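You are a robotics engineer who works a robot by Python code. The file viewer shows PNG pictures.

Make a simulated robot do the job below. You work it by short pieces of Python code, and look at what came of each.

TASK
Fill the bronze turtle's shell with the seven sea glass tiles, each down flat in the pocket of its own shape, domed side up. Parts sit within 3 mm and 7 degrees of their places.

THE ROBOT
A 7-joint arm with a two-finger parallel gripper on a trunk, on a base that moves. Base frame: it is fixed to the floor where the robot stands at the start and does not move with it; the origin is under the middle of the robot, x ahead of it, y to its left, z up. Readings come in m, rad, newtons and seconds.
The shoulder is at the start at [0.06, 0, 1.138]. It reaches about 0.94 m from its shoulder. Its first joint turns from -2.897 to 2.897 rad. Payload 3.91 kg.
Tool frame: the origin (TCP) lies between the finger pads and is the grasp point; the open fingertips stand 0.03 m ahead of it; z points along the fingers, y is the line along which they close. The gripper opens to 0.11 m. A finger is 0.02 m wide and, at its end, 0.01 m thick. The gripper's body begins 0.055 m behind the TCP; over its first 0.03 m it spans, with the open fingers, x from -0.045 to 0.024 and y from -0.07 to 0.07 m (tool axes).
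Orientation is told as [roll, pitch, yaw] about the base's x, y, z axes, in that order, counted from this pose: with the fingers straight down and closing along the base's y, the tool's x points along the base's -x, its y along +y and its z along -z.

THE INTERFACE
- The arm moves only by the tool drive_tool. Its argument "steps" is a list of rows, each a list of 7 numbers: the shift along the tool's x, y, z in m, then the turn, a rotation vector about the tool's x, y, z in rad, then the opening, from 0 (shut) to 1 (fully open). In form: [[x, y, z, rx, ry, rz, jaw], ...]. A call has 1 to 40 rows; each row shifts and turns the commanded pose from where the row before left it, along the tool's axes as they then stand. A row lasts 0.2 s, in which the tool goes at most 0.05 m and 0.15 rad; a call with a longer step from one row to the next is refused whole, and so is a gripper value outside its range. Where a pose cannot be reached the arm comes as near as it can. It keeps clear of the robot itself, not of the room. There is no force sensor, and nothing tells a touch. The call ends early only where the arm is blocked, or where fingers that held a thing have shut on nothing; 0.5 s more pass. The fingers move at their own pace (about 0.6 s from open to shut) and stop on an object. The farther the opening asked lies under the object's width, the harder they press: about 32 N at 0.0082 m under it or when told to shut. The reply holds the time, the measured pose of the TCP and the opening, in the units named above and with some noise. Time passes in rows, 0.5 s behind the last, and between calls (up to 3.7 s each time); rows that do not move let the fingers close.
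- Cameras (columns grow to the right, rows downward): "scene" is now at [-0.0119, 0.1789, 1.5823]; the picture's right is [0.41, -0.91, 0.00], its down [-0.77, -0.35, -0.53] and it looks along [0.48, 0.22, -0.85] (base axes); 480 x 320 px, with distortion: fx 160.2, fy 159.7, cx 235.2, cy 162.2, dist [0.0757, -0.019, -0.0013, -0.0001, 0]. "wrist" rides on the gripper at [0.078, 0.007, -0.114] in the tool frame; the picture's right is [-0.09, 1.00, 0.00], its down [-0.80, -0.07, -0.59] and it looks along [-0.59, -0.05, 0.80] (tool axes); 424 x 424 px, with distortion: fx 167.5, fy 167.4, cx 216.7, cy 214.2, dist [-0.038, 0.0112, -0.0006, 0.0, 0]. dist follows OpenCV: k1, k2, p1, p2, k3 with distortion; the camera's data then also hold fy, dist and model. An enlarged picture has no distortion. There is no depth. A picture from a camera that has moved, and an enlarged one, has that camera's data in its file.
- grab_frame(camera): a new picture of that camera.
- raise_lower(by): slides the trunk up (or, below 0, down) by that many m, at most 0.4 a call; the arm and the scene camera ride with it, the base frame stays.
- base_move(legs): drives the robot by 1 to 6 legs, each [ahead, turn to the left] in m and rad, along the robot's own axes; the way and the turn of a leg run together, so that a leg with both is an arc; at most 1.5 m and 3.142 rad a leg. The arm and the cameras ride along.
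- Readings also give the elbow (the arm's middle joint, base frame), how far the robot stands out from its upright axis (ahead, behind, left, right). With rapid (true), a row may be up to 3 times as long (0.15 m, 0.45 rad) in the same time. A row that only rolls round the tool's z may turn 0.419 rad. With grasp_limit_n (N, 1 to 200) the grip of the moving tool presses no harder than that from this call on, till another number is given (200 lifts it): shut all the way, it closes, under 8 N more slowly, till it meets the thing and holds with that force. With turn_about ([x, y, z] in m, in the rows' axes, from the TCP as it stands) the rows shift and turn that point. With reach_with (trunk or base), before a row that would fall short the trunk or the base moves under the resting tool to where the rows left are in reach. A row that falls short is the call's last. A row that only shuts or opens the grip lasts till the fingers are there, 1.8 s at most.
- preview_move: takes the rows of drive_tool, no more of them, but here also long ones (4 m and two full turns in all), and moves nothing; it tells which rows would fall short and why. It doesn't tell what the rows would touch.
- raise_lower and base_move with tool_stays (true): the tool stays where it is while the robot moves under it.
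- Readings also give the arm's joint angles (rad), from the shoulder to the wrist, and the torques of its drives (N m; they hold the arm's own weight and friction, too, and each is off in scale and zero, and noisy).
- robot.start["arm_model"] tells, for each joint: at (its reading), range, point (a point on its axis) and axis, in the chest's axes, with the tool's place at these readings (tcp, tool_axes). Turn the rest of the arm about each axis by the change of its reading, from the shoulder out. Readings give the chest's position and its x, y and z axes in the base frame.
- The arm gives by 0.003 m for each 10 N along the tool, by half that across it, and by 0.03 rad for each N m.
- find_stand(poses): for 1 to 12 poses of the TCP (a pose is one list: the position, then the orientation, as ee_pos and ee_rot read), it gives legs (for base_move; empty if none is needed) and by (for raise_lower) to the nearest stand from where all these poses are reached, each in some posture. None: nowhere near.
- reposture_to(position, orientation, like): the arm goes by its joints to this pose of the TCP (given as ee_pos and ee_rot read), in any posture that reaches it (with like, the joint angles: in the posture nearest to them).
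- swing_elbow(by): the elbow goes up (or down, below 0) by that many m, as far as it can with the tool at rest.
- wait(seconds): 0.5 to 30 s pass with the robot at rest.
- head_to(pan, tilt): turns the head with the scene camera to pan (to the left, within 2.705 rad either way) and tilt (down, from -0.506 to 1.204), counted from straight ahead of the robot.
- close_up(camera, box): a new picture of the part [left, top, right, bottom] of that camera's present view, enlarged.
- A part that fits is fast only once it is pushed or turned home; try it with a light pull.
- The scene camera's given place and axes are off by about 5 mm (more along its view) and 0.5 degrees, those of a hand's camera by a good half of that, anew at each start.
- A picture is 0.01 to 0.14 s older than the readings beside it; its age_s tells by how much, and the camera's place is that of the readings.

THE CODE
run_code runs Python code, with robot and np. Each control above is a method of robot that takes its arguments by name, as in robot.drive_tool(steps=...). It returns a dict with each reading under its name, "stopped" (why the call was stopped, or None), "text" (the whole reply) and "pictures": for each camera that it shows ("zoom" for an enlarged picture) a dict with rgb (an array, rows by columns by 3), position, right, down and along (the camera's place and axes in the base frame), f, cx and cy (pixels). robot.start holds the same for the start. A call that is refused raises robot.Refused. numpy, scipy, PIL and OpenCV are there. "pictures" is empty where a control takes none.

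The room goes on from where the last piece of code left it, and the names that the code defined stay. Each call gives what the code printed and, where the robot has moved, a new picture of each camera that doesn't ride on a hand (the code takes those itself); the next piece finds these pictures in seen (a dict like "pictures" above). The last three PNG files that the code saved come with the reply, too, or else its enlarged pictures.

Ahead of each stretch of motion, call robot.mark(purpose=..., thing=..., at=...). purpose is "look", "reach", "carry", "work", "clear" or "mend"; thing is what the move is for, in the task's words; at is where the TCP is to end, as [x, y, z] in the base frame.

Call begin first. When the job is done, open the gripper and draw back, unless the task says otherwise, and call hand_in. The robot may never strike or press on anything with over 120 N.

Request:
begin()

```text
The code runs in /workdir/runs/start0.
time: 0.0
ee_pos: [0.4105, -0.1649, 1.0557]
ee_rot: [0.0, 0.0, 0.0]
opening: 0.1097
joint angles: [0.34, 0.243, -0.112, 2.18, 0.04, 0.721, -0.48]
joint torques: [0.29, -15.79, -0.81, -8.78, -0.01, 0.1, 0.04]
elbow: [0.1794, -0.047, 1.4982]
trunk travel left (down, up): [-0.583, 0.027]
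robot x, y, heading: [0.0024, 0.0016, 0.003]
stands out: [0.469, 0.25, 0.27, 0.258]
chest position: [-0.0007, -0.0007, 1.1366]
chest axes: [[1.0, 0.0, 0.0], [0.0, 1.0, 0.0], [0.0, 0.0, 1.0]]
head pan, tilt: [0.421, 1.012]
at 0 s; pictures: scene
```

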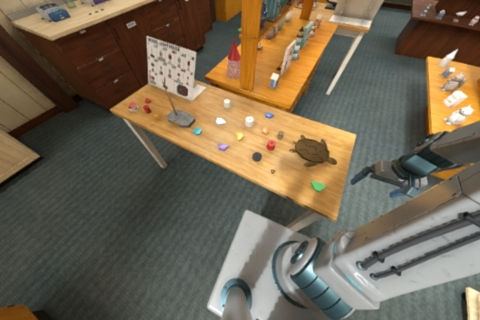

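```python
import json
from PIL import Image
print({k:(v if k not in('pictures',) else list(v.keys())) for k,v in robot.start.items()})
z=robot.close_up(camera="scene", box=[170,80,360,210])
print(z['text']); p=z['pictures']['zoom']; print({k:(v if k!='rgb' else v.shape) for k,v in p.items()})
z2=robot.close_up(camera="scene", box=[275,120,355,200])
w=robot.grab_frame(camera="wrist")
print({k:(v if k!='rgb' else v.shape) for k,v in w['pictures']['wrist'].items()})
Image.fromarray(p['rgb']).save('a.png');Image.fromarray(z2['pictures']['zoom']['rgb']).save('b.png');Image.fromarray(w['pictures']['wrist']['rgb']).save('c.png')
```

```text
{'stopped': None, 'text': 'time: 0.0\nee_pos: [0.4105, -0.1649, 1.0557]\nee_rot: [0.0, 0.0, 0.0]\nopening: 0.1097\njoint angles: [0.34, 0.243, -0.112, 2.18, 0.04, 0.721, -0.48]\njoint torques: [0.29, -15.79, -0.81, -8.78, -0.01, 0.1, 0.04]\nelbow: [0.1794, -0.047, 1.4982]\ntrunk travel left (down, up): [-0.583, 0.027]\nrobot x, y, heading: [0.0024, 0.0016, 0.003]\nstands out: [0.469, 0.25, 0.27, 0.258]\nchest position: [-0.0007, -0.0007, 1.1366]\nchest axes: [[1.0, 0.0, 0.0], [0.0, 1.0, 0.0], [0.0, 0.0, 1.0]]\nhead pan, tilt: [0.421, 1.012]', 'time': 0.0, 'ee_pos': [0.4105, -0.1649, 1.0557], 'ee_rot': [0.0, 0.0, 0.0], 'opening': 0.1097, 'joint angles': [0.34, 0.243, -0.112, 2.18, 0.04, 0.721, -0.48], 'joint torques': [0.29, -15.79, -0.81, -8.78, -0.01, 0.1, 0.04], 'elbow': [0.1794, -0.047, 1.4982], 'trunk travel left (down, up)': [-0.583, 0.027], 'robot x, y, heading': [0.0024, 0.0016, 0.003], 'stands out': [0.469, 0.25, 0.27, 0.258], 'chest position': [-0.0007, -0.0007, 1.1366], 'chest axes': [[1.0, 0.0, 0.0], [0.0, 1.0, 0.0], [0.0, 0.0, 1.0]], 'head pan, tilt': [0.421, 1.012], 'pictures': ['scene', 'wrist'], 'arm_model': {'at': [0.33982,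 0.24312, -0.11257, 2.17974, 0.04102, 0.72047, -0.47979], 'range': [[-2.86234, 2.86234], [-1.46608, 2.05949], [-2.56563, 2.56563], [0.03491, 2.56563], [-2.86234, 2.86234], [-2.00713, 2.00713], [-3.00197, 3.00197]], 'point': [[0.06, 0.0, -0.1599], [0.06, 0.0, 0.0001], [0.0858, -0.0092, 0.1107], [0.1792, -0.0467, 0.3598], [0.2706, -0.0925, 0.3006], [0.4099, -0.165, 0.1218], [0.4099, -0.165, 0.0518]], 'axis': [[0.0, 0.0, -1.0], [0.3333, 0.9428, 0.0], [0.227, -0.0803, 0.9706], [0.4339, 0.9006, -0.027], [0.5853, -0.3045, -0.7514], [0.4616, 0.8871, 0.0], [0.0, 0.0, -1.0]], 'slides': [False, False, False, False, False, False, False], 'tcp': [0.4099, -0.165, -0.0832], 'tool_axes': [[-1.0, -0.0001, 0.0], [-0.0001, 1.0, 0.0], [0.0, 0.0, -1.0]]}}
2.49 times; it has an f, cx and cy of its own
{'position': array([-0.0119,  0.1789,  1.5823]), 'right': array([ 0.4087, -0.9127,  0.    ]), 'down': array([-0.774 , -0.3466, -0.53  ]), 'along': array([ 0.4837,  0.2166, -0.848 ]), 'f': 399.6, 'cx': 170.1, 'cy': 201.2, 'age_s': 0.033, 'rgb': (320, 480, 3)}
{'position': array([ 0.3329, -0.1599,  1.1665]), 'right': array([ 8.710e-02,  9.962e-01, -4.000e-04]), 'down': array([ 0.8003, -0.0698,  0.5955]), 'along': array([ 0.5932, -0.0522, -0.8034]), 'f': 167.5, 'cx': 216.7, 'cy': 214.2, 'fy': 167.4, 'dist': array([-0.038 ,  0.0112, -0.0006,  0.    ,  0.    ]), 'model': 'radial', 'age_s': 0.022, 'rgb': (424, 424, 3)}
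at 0 s; pictures: a.png, b.png, c.png
```

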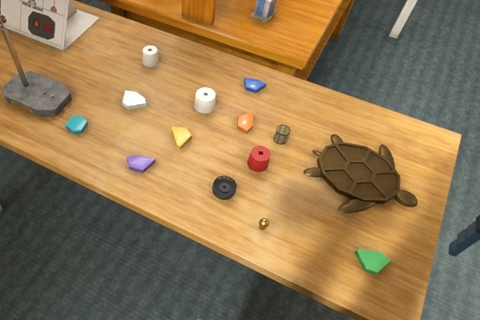

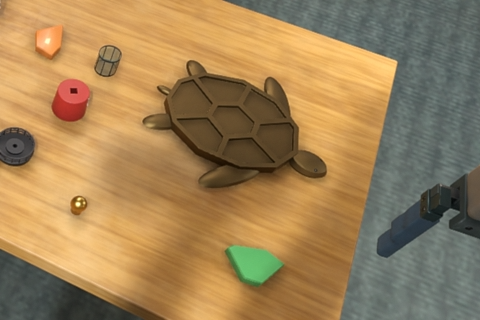

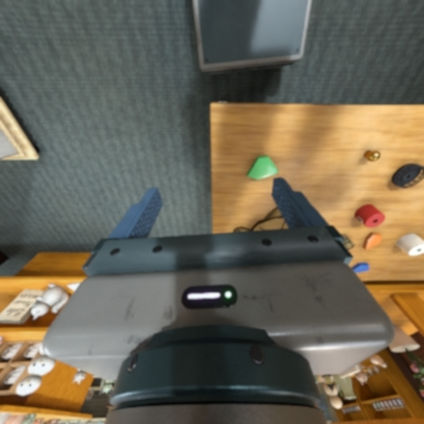

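```python
import cv2, pickle
def zoom(cam,c,w=80,h=None):
    if h is None: h = w*2/3 if cam=='scene' else w
    r=robot.close_up(camera=cam, box=[c[0]-w/2,c[1]-h/2,c[0]+w/2,c[1]+h/2])
    return r['pictures']['zoom']
def ray(p,u,v):
    fy=p.get('fy',p['f'])
    if 'dist' in p:
        K=np.array([[p['f'],0,p['cx']],[0,fy,p['cy']],[0,0,1]])
        x,y=cv2.undistortPoints(np.array([[[u,v]]],float),K,np.array(p['dist'],float))[0,0]
    else: x=(u-p['cx'])/p['f']; y=(v-p['cy'])/fy
    d=x*np.array(p['right'])+y*np.array(p['down'])+np.array(p['along'])
    return np.array(p['position']),d/np.linalg.norm(d)
def onz(p,u,v,z):
    o,d=ray(p,u,v); return o+d*(z-o[2])/d[2]
def proj(p,P):
    P=np.atleast_2d(P)-np.array(p['position'])
    x=P@np.array(p['right']);y=P@np.array(p['down']);z=P@np.array(p['along'])
    x=x/z;y=y/z
    if 'dist' in p:
        k1,k2,p1,p2,k3=p['dist'];r2=x*x+y*y;g=1+k1*r2+k2*r2**2+k3*r2**3
        x,y=x*g+2*p1*x*y+p2*(r2+2*x*x),y*g+p1*(r2+2*y*y)+2*p2*x*y
    return np.stack([p['f']*x+p['cx'],p.get('fy',p['f'])*y+p['cy']],-1)
def tri(obs):
    A=np.zeros((3,3));b=np.zeros(3);L=[]
    for p,u,v in obs:
        o,d=ray(p,u,v);M=np.eye(3)-np.outer(d,d);A+=M;b+=M@o;L.append((M,o))
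    X=np.linalg.solve(A,b)
    return X,[np.linalg.norm(M@(X-o)) for M,o in L]
def up(a,s): return cv2.resize(a,None,fx=s,fy=s,interpolation=cv2.INTER_CUBIC)
def save(a,n): Image.fromarray(a).save(n)
S={}
cs={'turtle':(313,152),'green':(318,186),'orange':(266,130),'blue':(269,115),'yellow':(240,136),'white':(221,121),'purple':(223,147),'teal':(197,131)}
for k,c in cs.items():
    S[k]=zoom('scene',c,60 if k=='turtle' else 30)
    print(k,S[k]['f'],S[k]['rgb'].shape)
save(up(S['turtle']['rgb'],2.5),'a.png')
ks=list(cs)[1:]
im=np.vstack([np.hstack([S[k]['rgb'] for k in ks[0:3]]),np.hstack([S[k]['rgb'] for k in ks[3:6]]),np.hstack([S[ks[6]]['rgb']]*3)])
save(im,'b.png')
W0=zoom('wrist',(315,185),210)
save(up(W0['rgb'],2),'c.png')
```

```text
turtle 1287.2 (320, 480, 3)
green 2579.4 (320, 480, 3)
orange 2569.3 (320, 480, 3)
blue 2579.4 (320, 480, 3)
yellow 2569.3 (320, 480, 3)
white 2576.0 (320, 480, 3)
purple 2559.2 (320, 480, 3)
teal 2569.3 (320, 480, 3)
at 0 s; pictures: a.png, b.png, c.png
```

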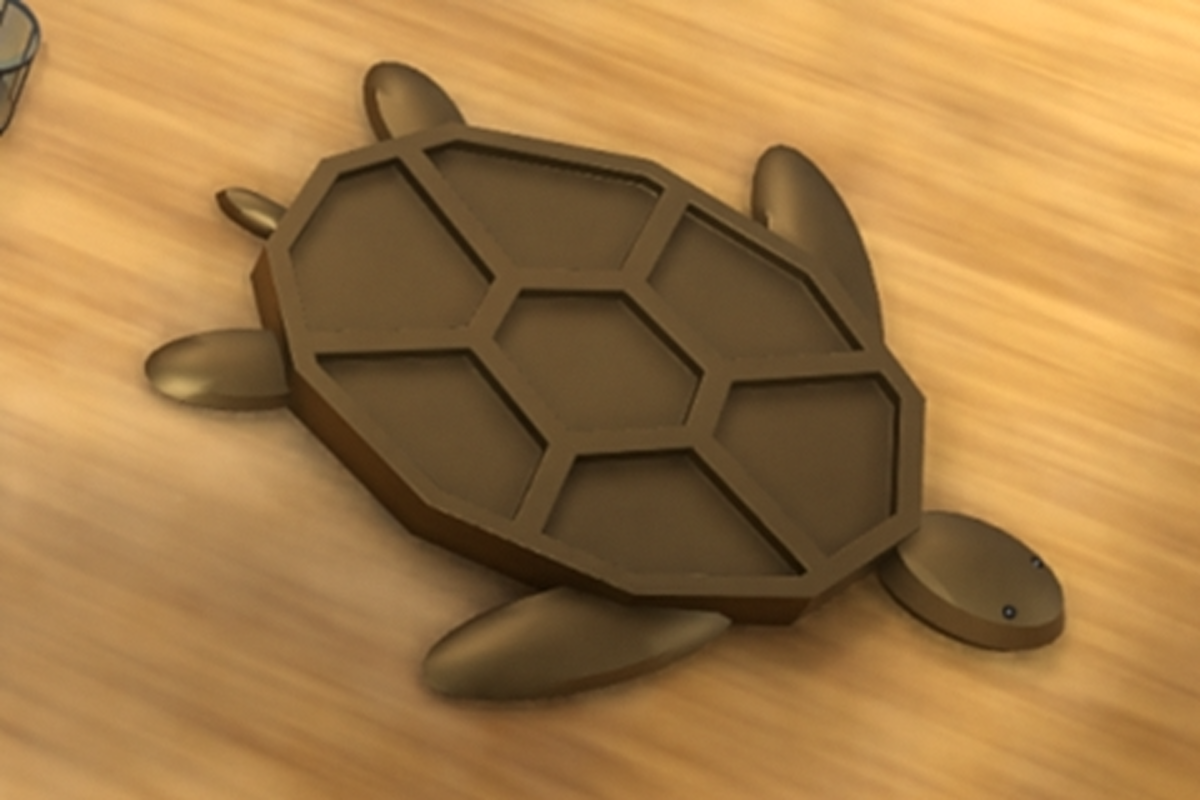

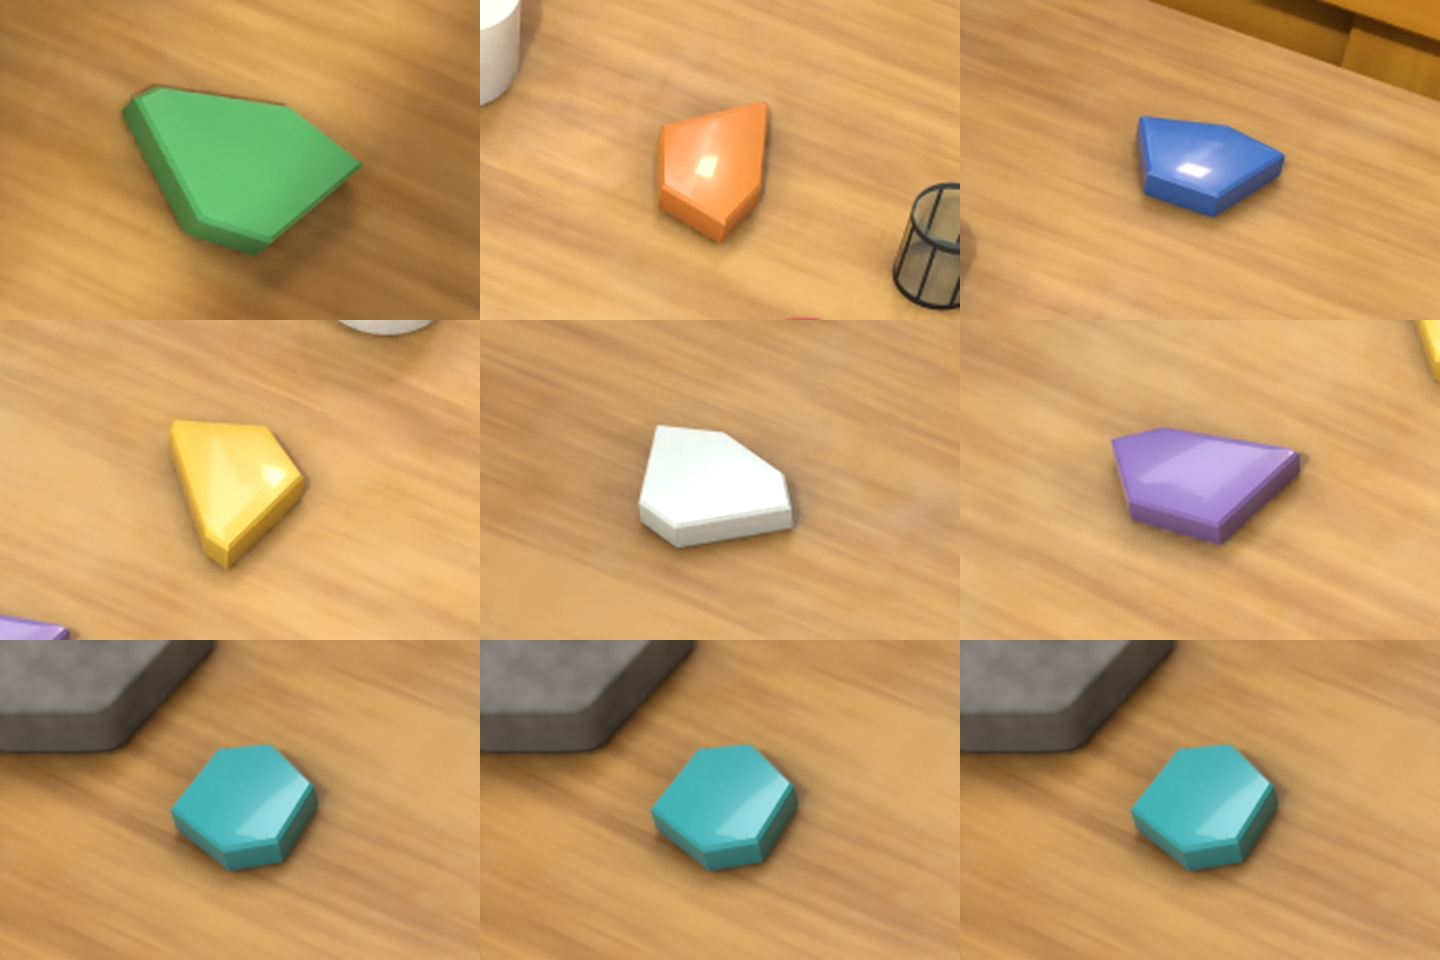

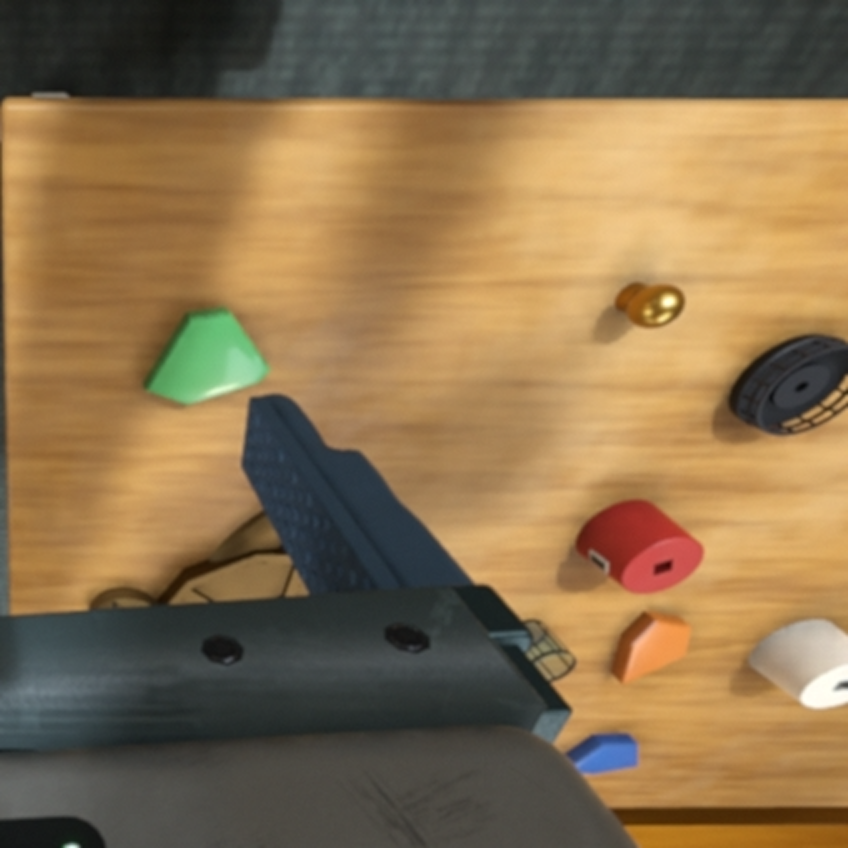

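```python
A={}
A['s_corner']=zoom('scene',(335,218),40); A['w_corner']=zoom('wrist',(215,108),50)
A['s_red']=zoom('scene',(266,155),50); A['w_red']=zoom('wrist',(385,188),76)
A['s_green']=S['green']; A['w_green']=zoom('wrist',(263,168),50)
def pad(a,h=424): return np.vstack([a,np.zeros((h-a.shape[0],a.shape[1],3),np.uint8)])
for n,k in zip('abc',['corner','red','green']):
    save(up(np.hstack([pad(A['s_'+k]['rgb']),A['w_'+k]['rgb']]),2),n+'.png')
```

```text
at 0 s; pictures: a.png, b.png, c.png
```

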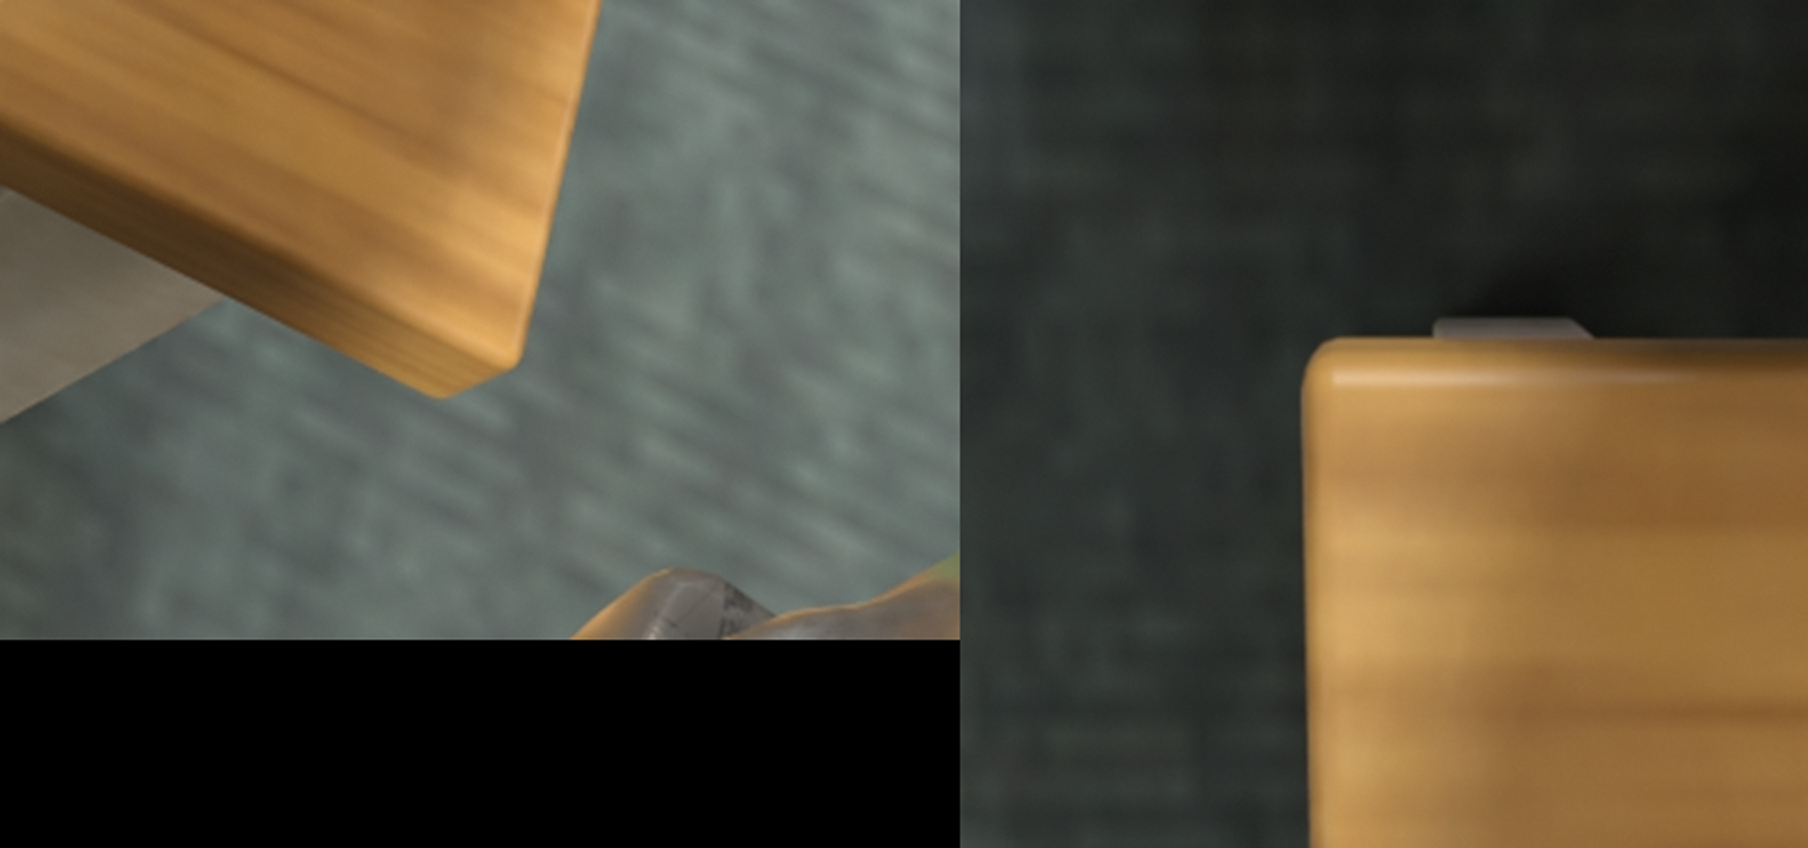

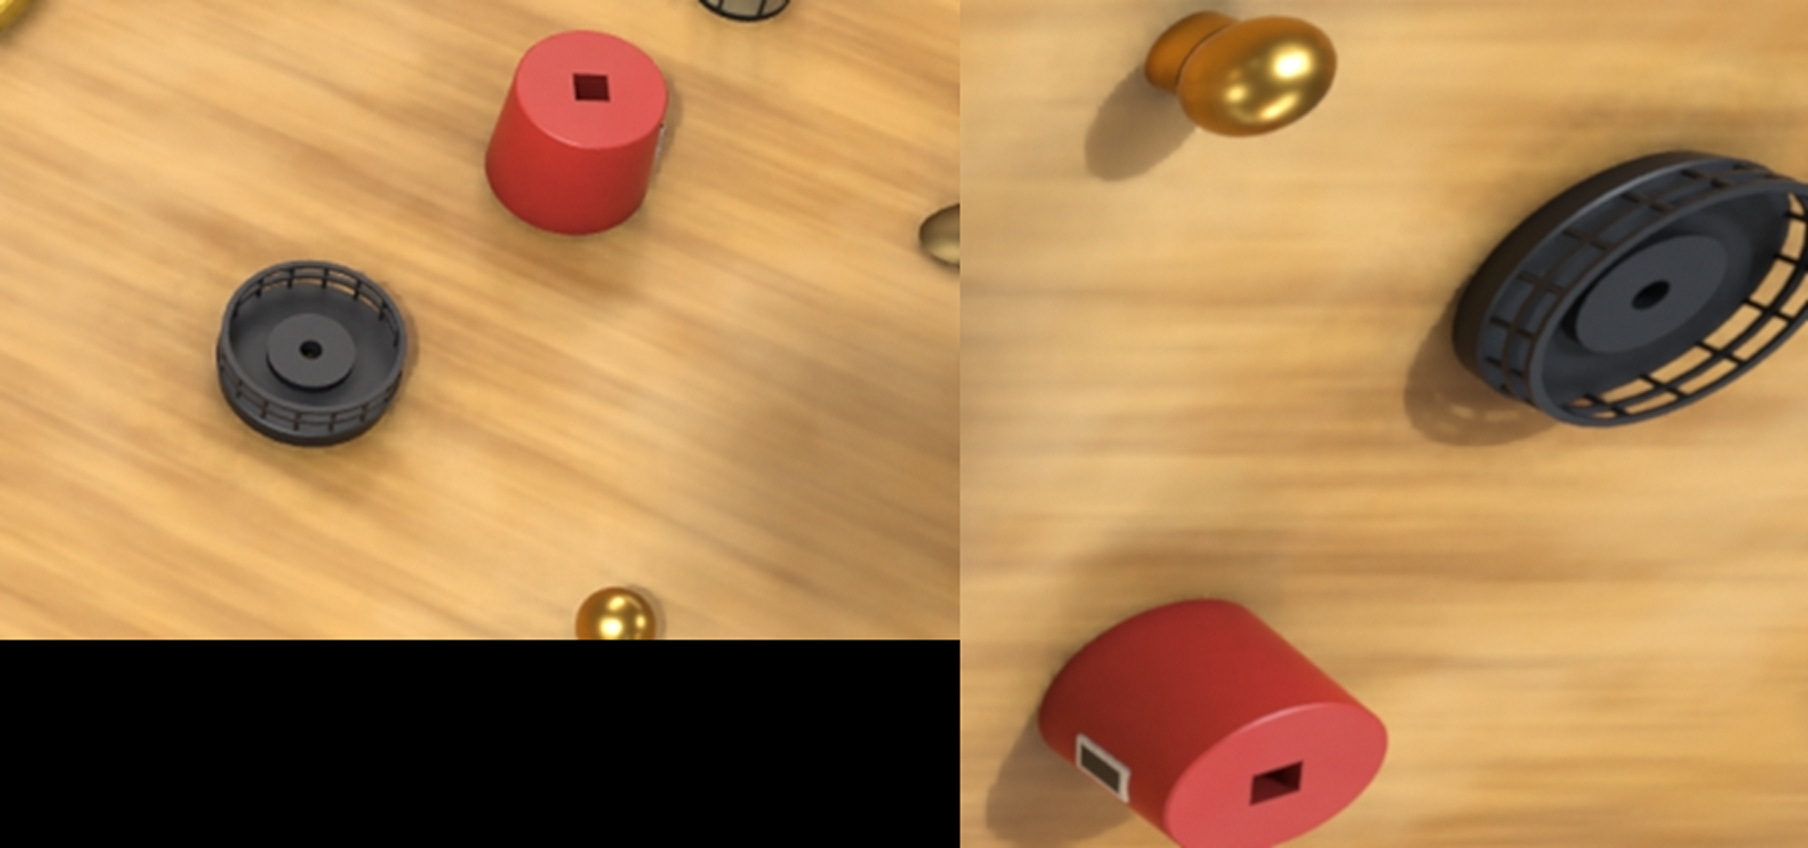

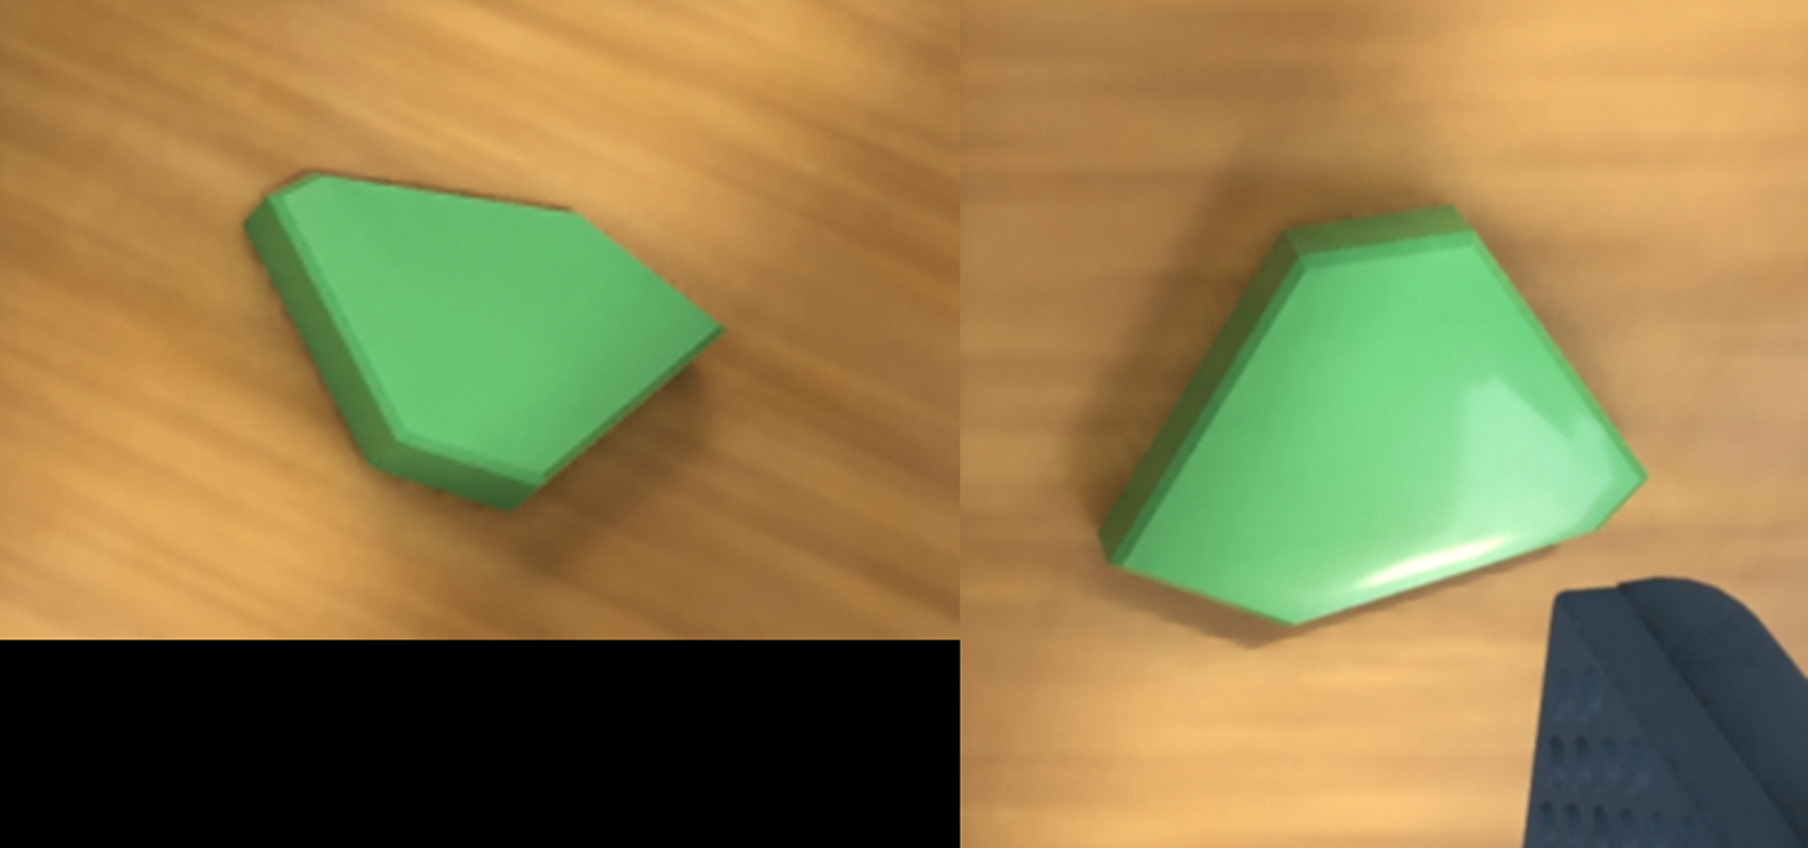

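```python
np.set_printoptions(precision=4,suppress=True,linewidth=150)
def h(u,v,o=0): return ((u-o+.5)/2-.5,(v+.5)/2-.5)
pairs={'A':('green',(725,328),(1113,563)),'B':('green',(573,211),(1296,626)),'C':('green',(312,173),(1597,529)),'D':('green',(268,195),(1648,477)),'E':('green',(398,440),(1474,231)),'F':('green',(541,485),(1299,255)),
'Eb':('green',(371,465),(1453,206)),'Fb':('green',(512,511),(1283,231)),'red':('red',(591,87),(1276,783)),'blk':('red',(311,349),(1651,294)),'cor':('corner',(512,352),(1325,370))}
for k,(n,a,b) in pairs.items():
    print(k,*tri([(A['s_'+n],*h(*a)),(A['w_'+n],*h(*b,960))]))
```

```text
A [ 0.4921 -0.1058  0.8052] [np.float64(0.004320156452040668), np.float64(0.00432015645204068)]
B [ 0.5035 -0.0801  0.8053] [np.float64(0.0043873220470884225), np.float64(0.004387322047088355)]
C [ 0.4934 -0.0399  0.8042] [np.float64(0.004221139566444175), np.float64(0.004221139566444259)]
D [ 0.4865 -0.034   0.804 ] [np.float64(0.004280871557648522), np.float64(0.004280871557648554)]
E [ 0.4515 -0.0607  0.8035] [np.float64(0.0043932819453904376), np.float64(0.004393281945390447)]
F [ 0.4527 -0.0828  0.8036] [np.float64(0.004253398987907956), np.float64(0.004253398987907764)]
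Eb [ 0.4517 -0.0607  0.7925] [np.float64(0.004398319674940626), np.float64(0.004398319674940686)]
Fb [ 0.4529 -0.0829  0.7926] [np.float64(0.004472229519661917), np.float64(0.004472229519662067)]
red [0.6326 0.2281 0.8334] [np.float64(0.003442151855214092), np.float64(0.0034421518552141548)]
blk [0.5253 0.2784 0.8025] [np.float64(0.0035626925946385694), np.float64(0.0035626925946386488)]
cor [ 0.349  -0.1746  0.786 ] [np.float64(0.003801657492150588), np.float64(0.003801657492150589)]
at 0 s; pictures: none, as the robot has not moved
```

```python
def ortho(p,xr,yr,z,res):
    # image: up = +x, left = +y
    xs=np.arange(xr[1],xr[0],-res);ys=np.arange(yr[1],yr[0],-res)
    X,Y=np.meshgrid(xs,ys,indexing='ij')
    uv=proj(p,np.stack([X.ravel(),Y.ravel(),np.full(X.size,z)],-1)).astype(np.float32)
    return cv2.remap(p['rgb'],uv[:,0].reshape(X.shape),uv[:,1].reshape(X.shape),cv2.INTER_CUBIC)
ALL=zoom('scene',(255,140),220)
im=ortho(ALL,(0.3,0.9),(-0.25,0.85),0.795,0.0007)
for x in np.arange(.3,.9,.1):
    r=int((0.9-x)/.0007);cv2.line(im,(0,r),(15,r),(255,255,255),1);cv2.putText(im,'%.1f'%x,(18,r),0,.5,(255,255,255))
for y in np.arange(-.2,.85,.1):
    c=int((0.85-y)/.0007);cv2.line(im,(c,0),(c,15),(255,255,255),1);cv2.putText(im,'%.1f'%y,(c,30),0,.5,(255,255,255))
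save(im,'a.png')
S['turtle2']=zoom('scene',(311.5,150.5),42)
save(up(S['turtle2']['rgb'],3),'b.png')
```

```text
at 0 s; pictures: a.png, b.png
```

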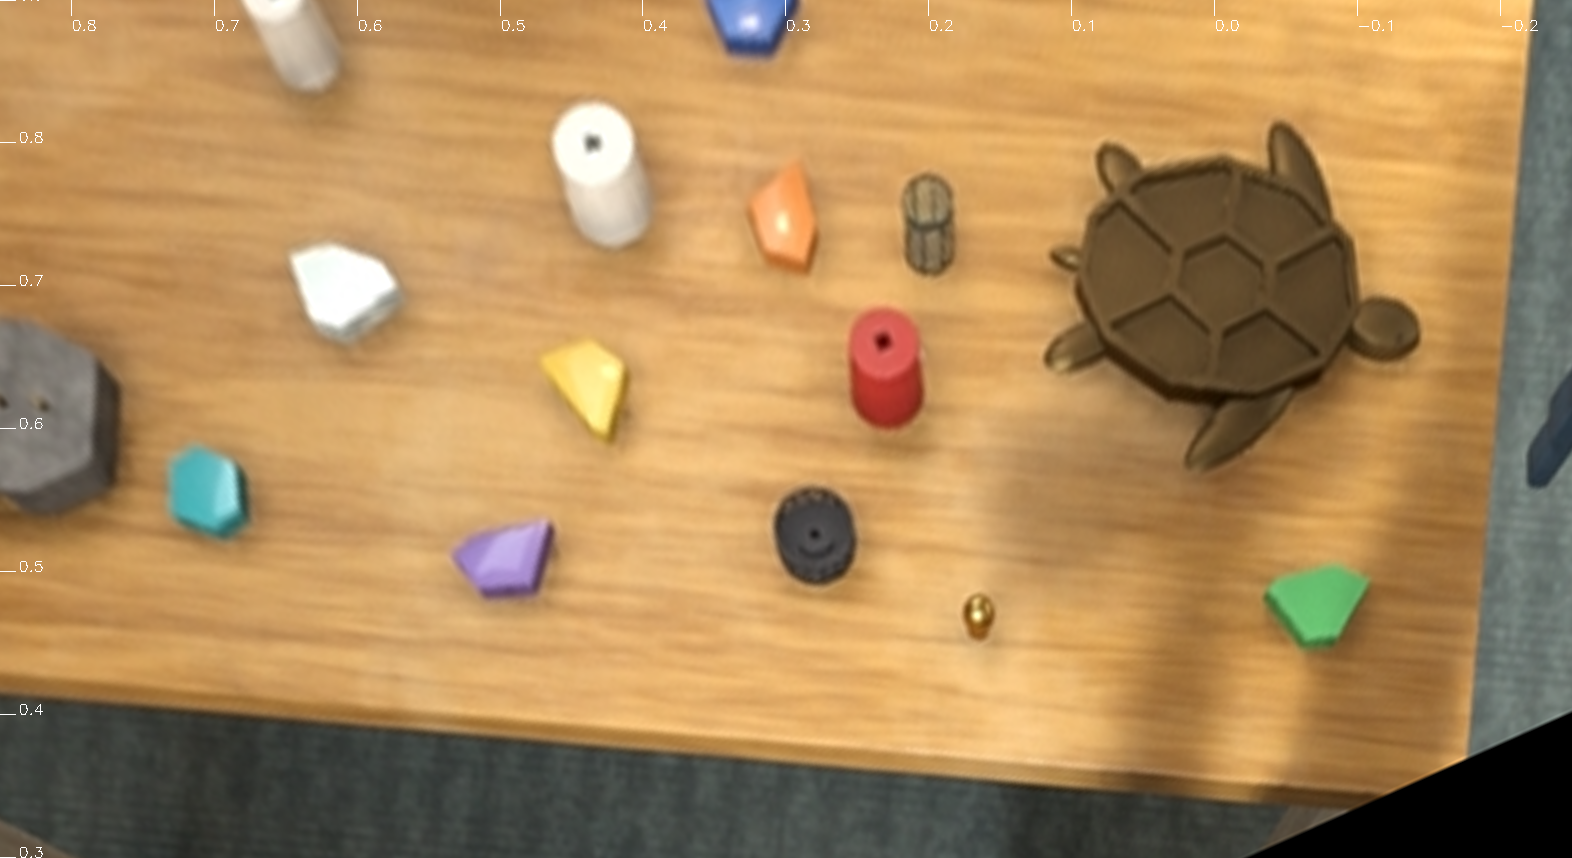

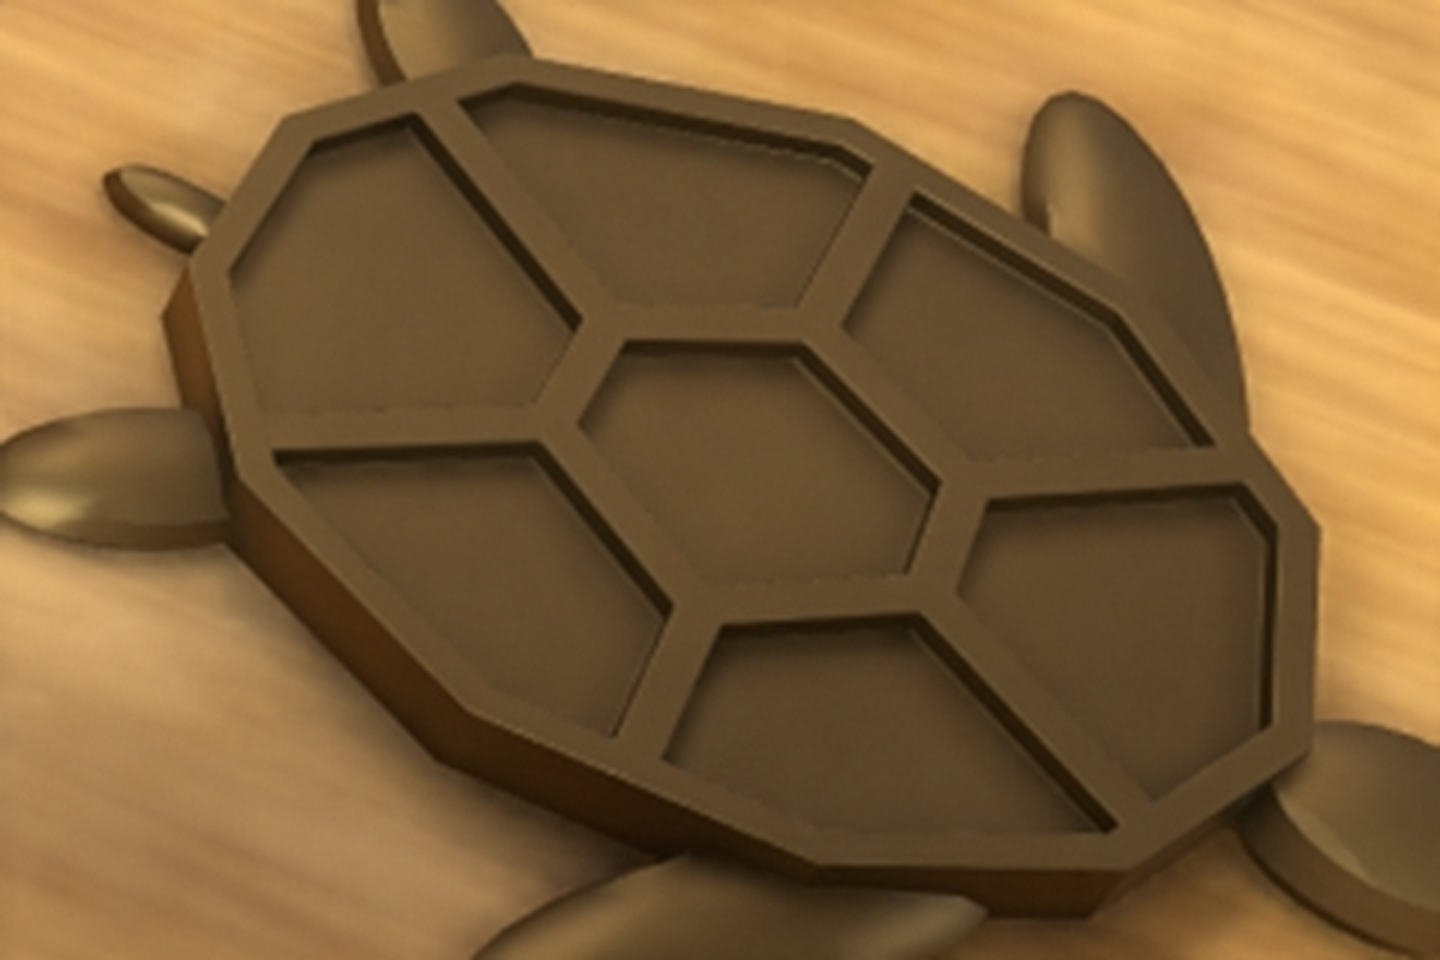

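```python
def h3(u,v,s=3): return ((u+.5)/s-.5,(v+.5)/s-.5)
PK={'C':[(622,339),(807,343),(943,484),(909,574),(702,587),(578,426)],
'T':[(229,273),(308,145),(418,111),(584,320),(538,402),(262,414)],
'FL':[(455,101),(519,81),(839,143),(875,163),(798,305),(617,303)],
'FR':[(916,190),(1113,309),(1218,446),(972,462),(841,325)],
'H':[(986,499),(1243,481),(1279,526),(1273,725),(1152,802),(955,592)],
'NR':[(720,626),(920,611),(1119,831),(821,831),(662,760)],
'NL':[(272,451),(541,440),(675,604),(614,738),(488,684)]}
T2=S['turtle2']
# rim height from outer wall
for a,b in [((473,715),(440,762)),((1122,870),(1090,917)),((191,265),(163,316))]:
    B=onz(T2,*h3(*b),0.792)
    zs=np.arange(.795,.83,.0002);e=[np.linalg.norm(onz(T2,*h3(*a),z)[:2]-B[:2]) for z in zs];print(zs[np.argmin(e)],min(e))
for a,b in [((916,190),(908,208)),((1243,481),(1233,499)),((807,343),(799,358))]:
    B=onz(T2,*h3(*a),0.808)
    zs=np.arange(.795,.83,.0002);e=[np.linalg.norm(onz(T2,*h3(*b),z)[:2]-B[:2]) for z in zs];print(zs[np.argmin(e)],min(e))
pk={k:np.array([onz(T2,*h3(*q),0.808)[:2] for q in v]) for k,v in PK.items()}
def sides(P): return np.linalg.norm(np.roll(P,-1,0)-P,axis=1)*1000
for k,v in pk.items(): print(k,v.mean(0),sides(v).round(1))
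ks=['orange','blue','yellow','white','purple','teal']
t=[up(S[k]['rgb'][70:270,130:360],3) for k in ks]
save(np.vstack([np.hstack(t[:2]),np.hstack(t[2:4])]),'a.png');save(np.hstack(t[4:]),'b.png')
```

```text
0.8067999999999987 0.0003650456396646303
0.8057999999999989 0.0010010071082661282
0.8069999999999987 0.0003572213820338683
0.8033999999999991 0.0005754863997985083
0.8031999999999991 0.0005685439245654839
0.803999999999999 0.0002957281538563058
C [ 0.6942 -0.0029] [32.3 34.4 21.9 36.2 36.6 22.6]
T [0.7079 0.0641] [35.4 22.9 51.2 21.8 48.8 31.1]
FL [0.7508 0.0205] [13.5 56.2  7.  39.  31.9 49.7]
FR [ 0.7371 -0.0389] [38.5 31.5 43.8 33.4 37.1]
H [ 0.6902 -0.0688] [45.6 10.1 43.2 29.2 47.7 22.3]
NR [ 0.6426 -0.0267] [35.  49.2 49.5 27.  31.8]
NL [0.6506 0.0302] [47.3 37.7 32.2 21.6 55.5]
at 0 s; pictures: a.png, b.png
```

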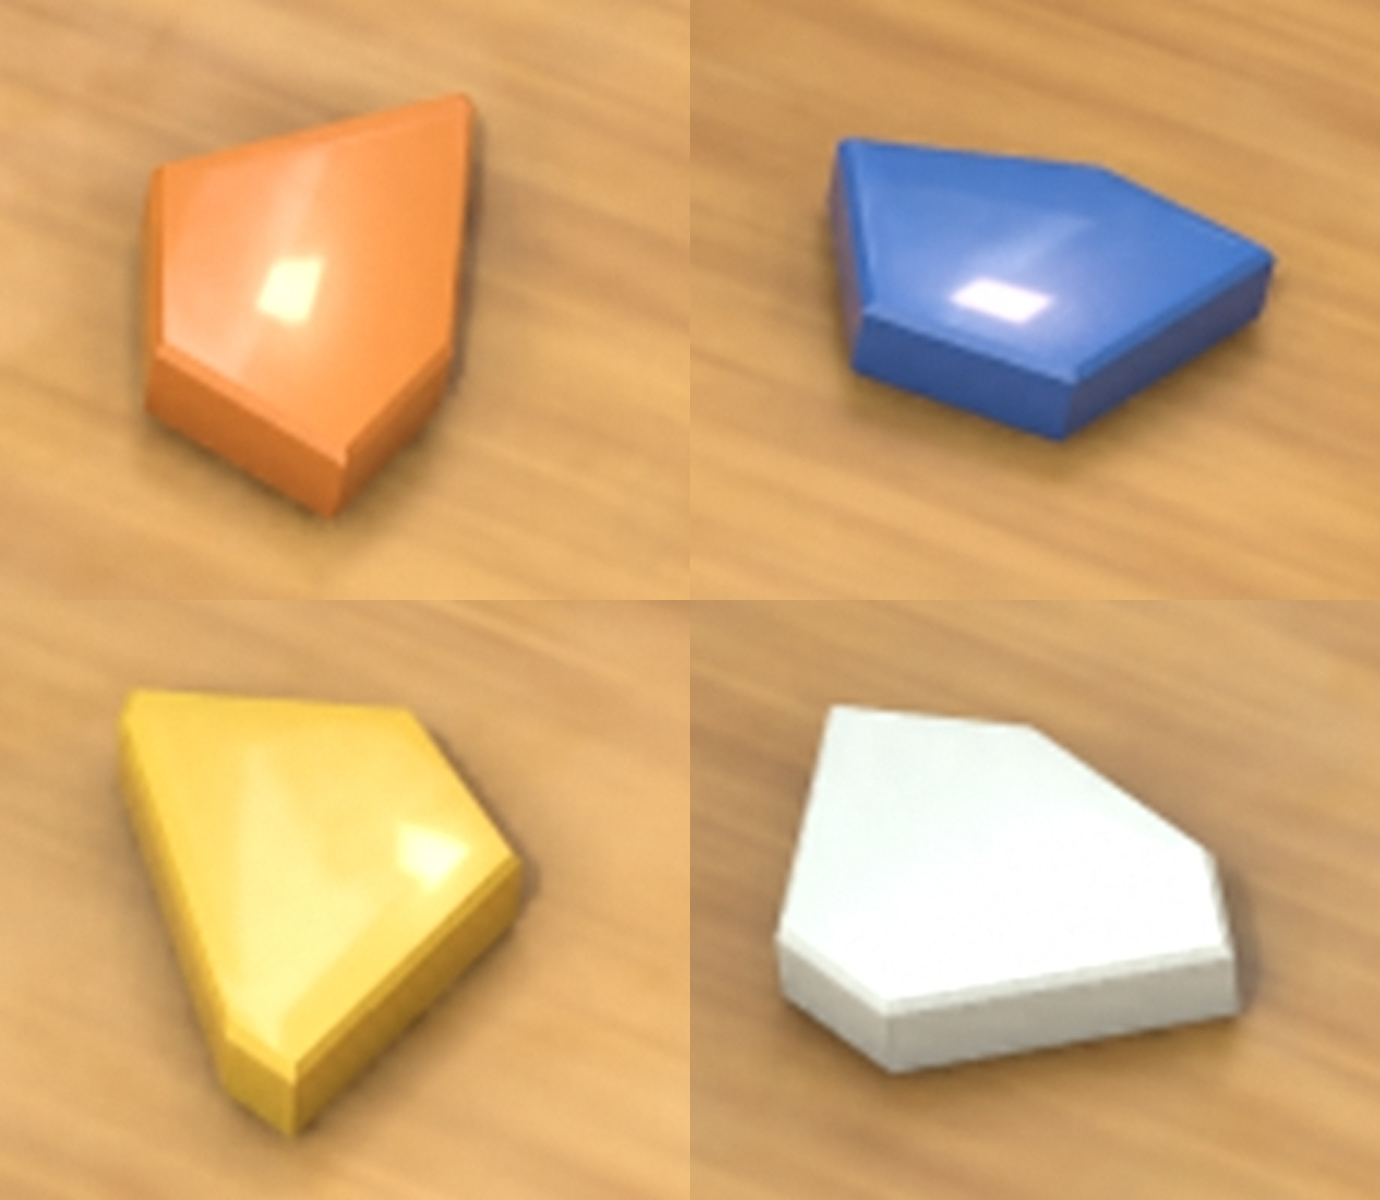

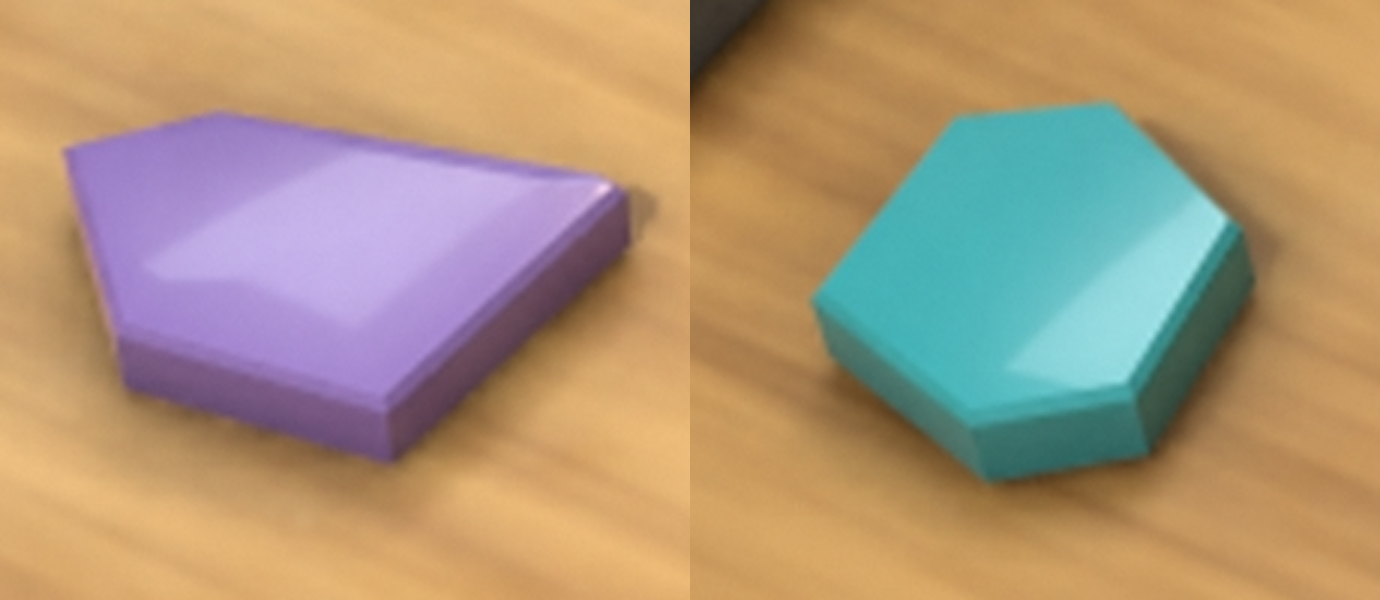

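```python
TP={'orange':((0,0),[(153,176),(472,101),(453,356),(345,463),(157,352)]),
'blue':((690,0),[(838,147),(1103,173),(1275,262),(1074,387),(863,317)]),
'yellow':((0,600),[(124,700),(411,716),(523,863),(295,1076),(222,1031)]),
'white':((690,600),[(829,714),(1034,735),(1214,862),(1231,954),(887,1014),(776,939)]),
'purple':((0,0),[(63,155),(218,118),(629,190),(388,409),(117,336)]),
'teal':((690,0),[(955,124),(1116,108),(1243,229),(1136,399),(972,427),(812,304)])}
tl={}
for k,(o,v) in TP.items():
    tl[k]=np.array([onz(S[k],*(np.array(h3(q[0]-o[0],q[1]-o[1]))+[130,70]),0.803)[:2] for q in v])
tl['green']=np.array([onz(S['green'],*h(*q),0.803)[:2] for q in [(268,195),(312,173),(573,211),(725,328),(541,485),(398,440)]])
def R2(a): return np.array([[np.cos(a),-np.sin(a)],[np.sin(a),np.cos(a)]])
def rigid(P,Q):
    p=P-P.mean(0);q=Q-Q.mean(0)
    a=np.arctan2((p[:,0]*q[:,1]-p[:,1]*q[:,0]).sum(),(p*q).sum())
    t=Q.mean(0)-R2(a)@P.mean(0)
    return a,t,np.sqrt((((p@R2(a).T)-q)**2).sum(1).mean())
for k,P in tl.items():
    print(k,P.mean(0),sides(P).round(1))
    res=[]
    for n,Q in pk.items():
        if len(Q)!=len(P): continue
        for m in (1,-1):
            PP=P if m==1 else (P*[1,-1])[::-1]
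            for s in range(len(P)):
                a,t,e=rigid(np.roll(PP,-s,0),Q);res.append((round(e*1000,2),n,m,s,round(np.degrees(a),1)))
    print('   ',[tuple(map(lambda x: x if isinstance(x,str) else float(x),r)) for r in sorted(res)[:3]])
```

```text
orange [0.7369 0.2969] [47.6 47.8 25.3 30.7 32.5]
    [(1.5, 'NR', 1.0, 4.0, -80.9), (3.25, 'NL', -1.0, 3.0, 67.7), (6.02, 'FR', 1.0, 1.0, 45.8)]
blue [0.8852 0.3217] [38.7 29.6 41.3 32.3 35.9]
    [(1.23, 'FR', 1.0, 0.0, -34.9), (4.68, 'FR', -1.0, 2.0, -37.9), (6.1, 'NR', 1.0, 3.0, -161.7)]
yellow [0.6233 0.4324] [38.8 29.7 47.7 12.1 59.2]
    [(7.42, 'NL', 1.0, 0.0, 8.1), (8.0, 'FR', -1.0, 4.0, 106.3), (8.67, 'NR', -1.0, 2.0, -20.8)]
white [0.6935 0.6046] [30.  37.  18.4 49.1 22.  45.4]
    [(1.95, 'T', 1.0, 1.0, 98.8), (3.04, 'H', -1.0, 1.0, -108.8), (5.04, 'T', -1.0, 3.0, 60.8)]
purple [0.5039 0.4979] [20.5 54.5 45.7 36.5 30.2]
    [(1.31, 'NL', 1.0, 2.0, 131.8), (2.82, 'NR', -1.0, 0.0, -145.0), (7.24, 'FR', -1.0, 2.0, -18.2)]
teal [0.5517 0.6995] [22.  30.  32.6 21.9 32.9 36.4]
    [(1.57, 'C', 1.0, 1.0, 46.9), (2.03, 'C', -1.0, 2.0, -62.9), (2.72, 'C', 1.0, 4.0, -133.1)]
green [ 0.476  -0.0684] [ 9.2 41.9 28.2 46.3 22.3 44.4]
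    [(1.06, 'H', 1.0, 5.0, -98.9), (4.9, 'T', -1.0, 3.0, 88.9), (6.2, 'H', -1.0, 3.0, 41.1)]
at 0 s; pictures: none, as the robot has not moved
```

```python
ps=np.array([robot.grab_frame(camera='wrist')['pictures']['wrist']['position'] for i in range(6)]);print(ps)
r=robot.grab_frame(camera='scene');print(r['text'],r.keys());SC0=r['pictures']['scene']
save(up(SC0['rgb'],3),'a.png')
WR0=robot.grab_frame(camera='wrist')['pictures']['wrist']
# yellow: add short side
y=tl['yellow']
a,t,e=rigid(y[[3,4,0,1,2]],pk['FL'][[0,1,3,4,5]]);print('yellow',np.degrees(a),e)
extra=R2(-a)@(pk['FL'][2]-t); extra+= (y.mean(0)-extra)*0.04
match={'orange':('NR',4),'blue':('FR',0),'white':('T',1),'purple':('NL',2),'teal':('C',1),'green':('H',5)}
TL={k:np.roll(tl[k],-s,0) for k,(n,s) in match.items()}
TL['yellow']=np.array([y[3],y[4],extra,y[0],y[1],y[2]])
PO={k:pk[n] for k,(n,s) in match.items()};PO['yellow']=pk['FL']
def cen(P):
    x,y=P.T;c=x*np.roll(y,-1)-np.roll(x,-1)*y;return np.array([((x+np.roll(x,-1))*c).sum(),((y+np.roll(y,-1))*c).sum()])/(3*c.sum())
for k,P in PO.items():
    print(k,'turn',np.degrees(rigid(TL[k],P)[0]).round(1))
    c=cen(P)
    for i in range(len(P)):
        a,b=P[i],P[(i+1)%len(P)];L=np.linalg.norm(b-a);u=(b-a)/L;n=np.array([-u[1],u[0]]);n*=np.sign(n@(c-a))
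        m=(a+b)/2
        q=np.stack([(P-m)@u,(P-m)@n],1)*1000
        if np.linalg.norm(m-cen(PO['teal']))<0.036: print('   edge',i,'L',round(L*1000),'cen',(np.array([(c-m)@u,(c-m)@n])*1000).round(1),'dir',np.degrees(np.arctan2(n[1],n[0])).round(1),q.round(1).tolist())
poses=[[*cen(TL[k]),0.83,0,0,0] for k in TL]+[[0.75,0.02,0.84,0,0,0],[0.69,-0.07,0.9,0,0,0],[0.885,0.32,0.92,0,0,0]]
print(robot.find_stand(poses=poses))
```

```text
[[ 0.3329 -0.1599  1.1665]
 [ 0.3329 -0.1599  1.1665]
 [ 0.3329 -0.1599  1.1665]
 [ 0.3329 -0.1599  1.1665]
 [ 0.3329 -0.1599  1.1665]
 [ 0.3329 -0.1599  1.1665]]
taken dict_keys(['stopped', 'text', 'taken', 'pictures'])
yellow -119.43389405291602 0.0018147642650788239
orange turn -80.9
   edge 0 L 35 cen [ 0.2 23. ] dir -150.8 [[-17.5, 0.0], [17.5, 0.0], [34.7, 46.1], [-14.6, 41.7], [-36.3, 25.7]]
blue turn -34.9
   edge 3 L 33 cen [-0.3 23. ] dir -39.3 [[34.3, 32.7], [-2.0, 45.3], [-33.2, 40.6], [-16.7, 0.0], [16.7, 0.0]]
white turn 98.8
purple turn 131.8
   edge 1 L 38 cen [ 0.1 22.1] dir 137.3 [[-35.3, 44.3], [-18.9, 0.0], [18.9, -0.0], [37.4, 26.3], [20.0, 39.2]]
teal turn 46.9
   edge 0 L 32 cen [ 1.9 25.9] dir -157.4 [[-16.2, 0.0], [16.2, -0.0], [32.7, 30.2], [22.3, 49.4], [-13.7, 53.1], [-27.8, 19.3]]
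   edge 1 L 34 cen [-1.3 25. ] dir 141.3 [[-32.7, 28.3], [-17.2, -0.0], [17.2, -0.0], [29.1, 18.4], [15.1, 51.7], [-21.3, 47.9]]
   edge 2 L 22 cen [-0.1 29.1] dir 84.2 [[-14.3, 57.3], [-29.7, 28.8], [-11.0, -0.0], [11.0, -0.0], [31.3, 29.9], [8.2, 58.4]]
   edge 3 L 36 cen [-0.2 25.5] dir 28.4 [[15.1, 53.1], [-17.1, 49.8], [-30.4, 18.1], [-18.1, 0.0], [18.1, -0.0], [28.7, 35.1]]
   edge 4 L 37 cen [ 0.8 24.9] dir -44.8 [[31.7, 18.2], [19.2, 48.0], [-15.0, 51.7], [-28.8, 34.6], [-18.3, 0.0], [18.3, -0.0]]
   edge 5 L 23 cen [-1.6 28.8] dir -98.5 [[11.3, 0.0], [28.0, 27.7], [10.7, 57.4], [-11.2, 58.4], [-33.0, 29.5], [-11.3, -0.0]]
green turn -98.9
yellow turn -119.4
   edge 4 L 32 cen [ 0.3 25.2] dir 23.3 [[34.9, 45.9], [22.3, 50.7], [-32.2, 37.0], [-37.5, 32.5], [-15.9, 0.0], [15.9, 0.0]]
{'stopped': None, 'text': 'legs: [[0.0, 0.644], [0.375, 0.0], [0.0, -0.644]]\nby: 0.0', 'legs': [[0.0, 0.644], [0.375, 0.0], [0.0, -0.644]], 'by': 0.0, 'pictures': {}}
at 0 s; pictures: scene, a.png
```

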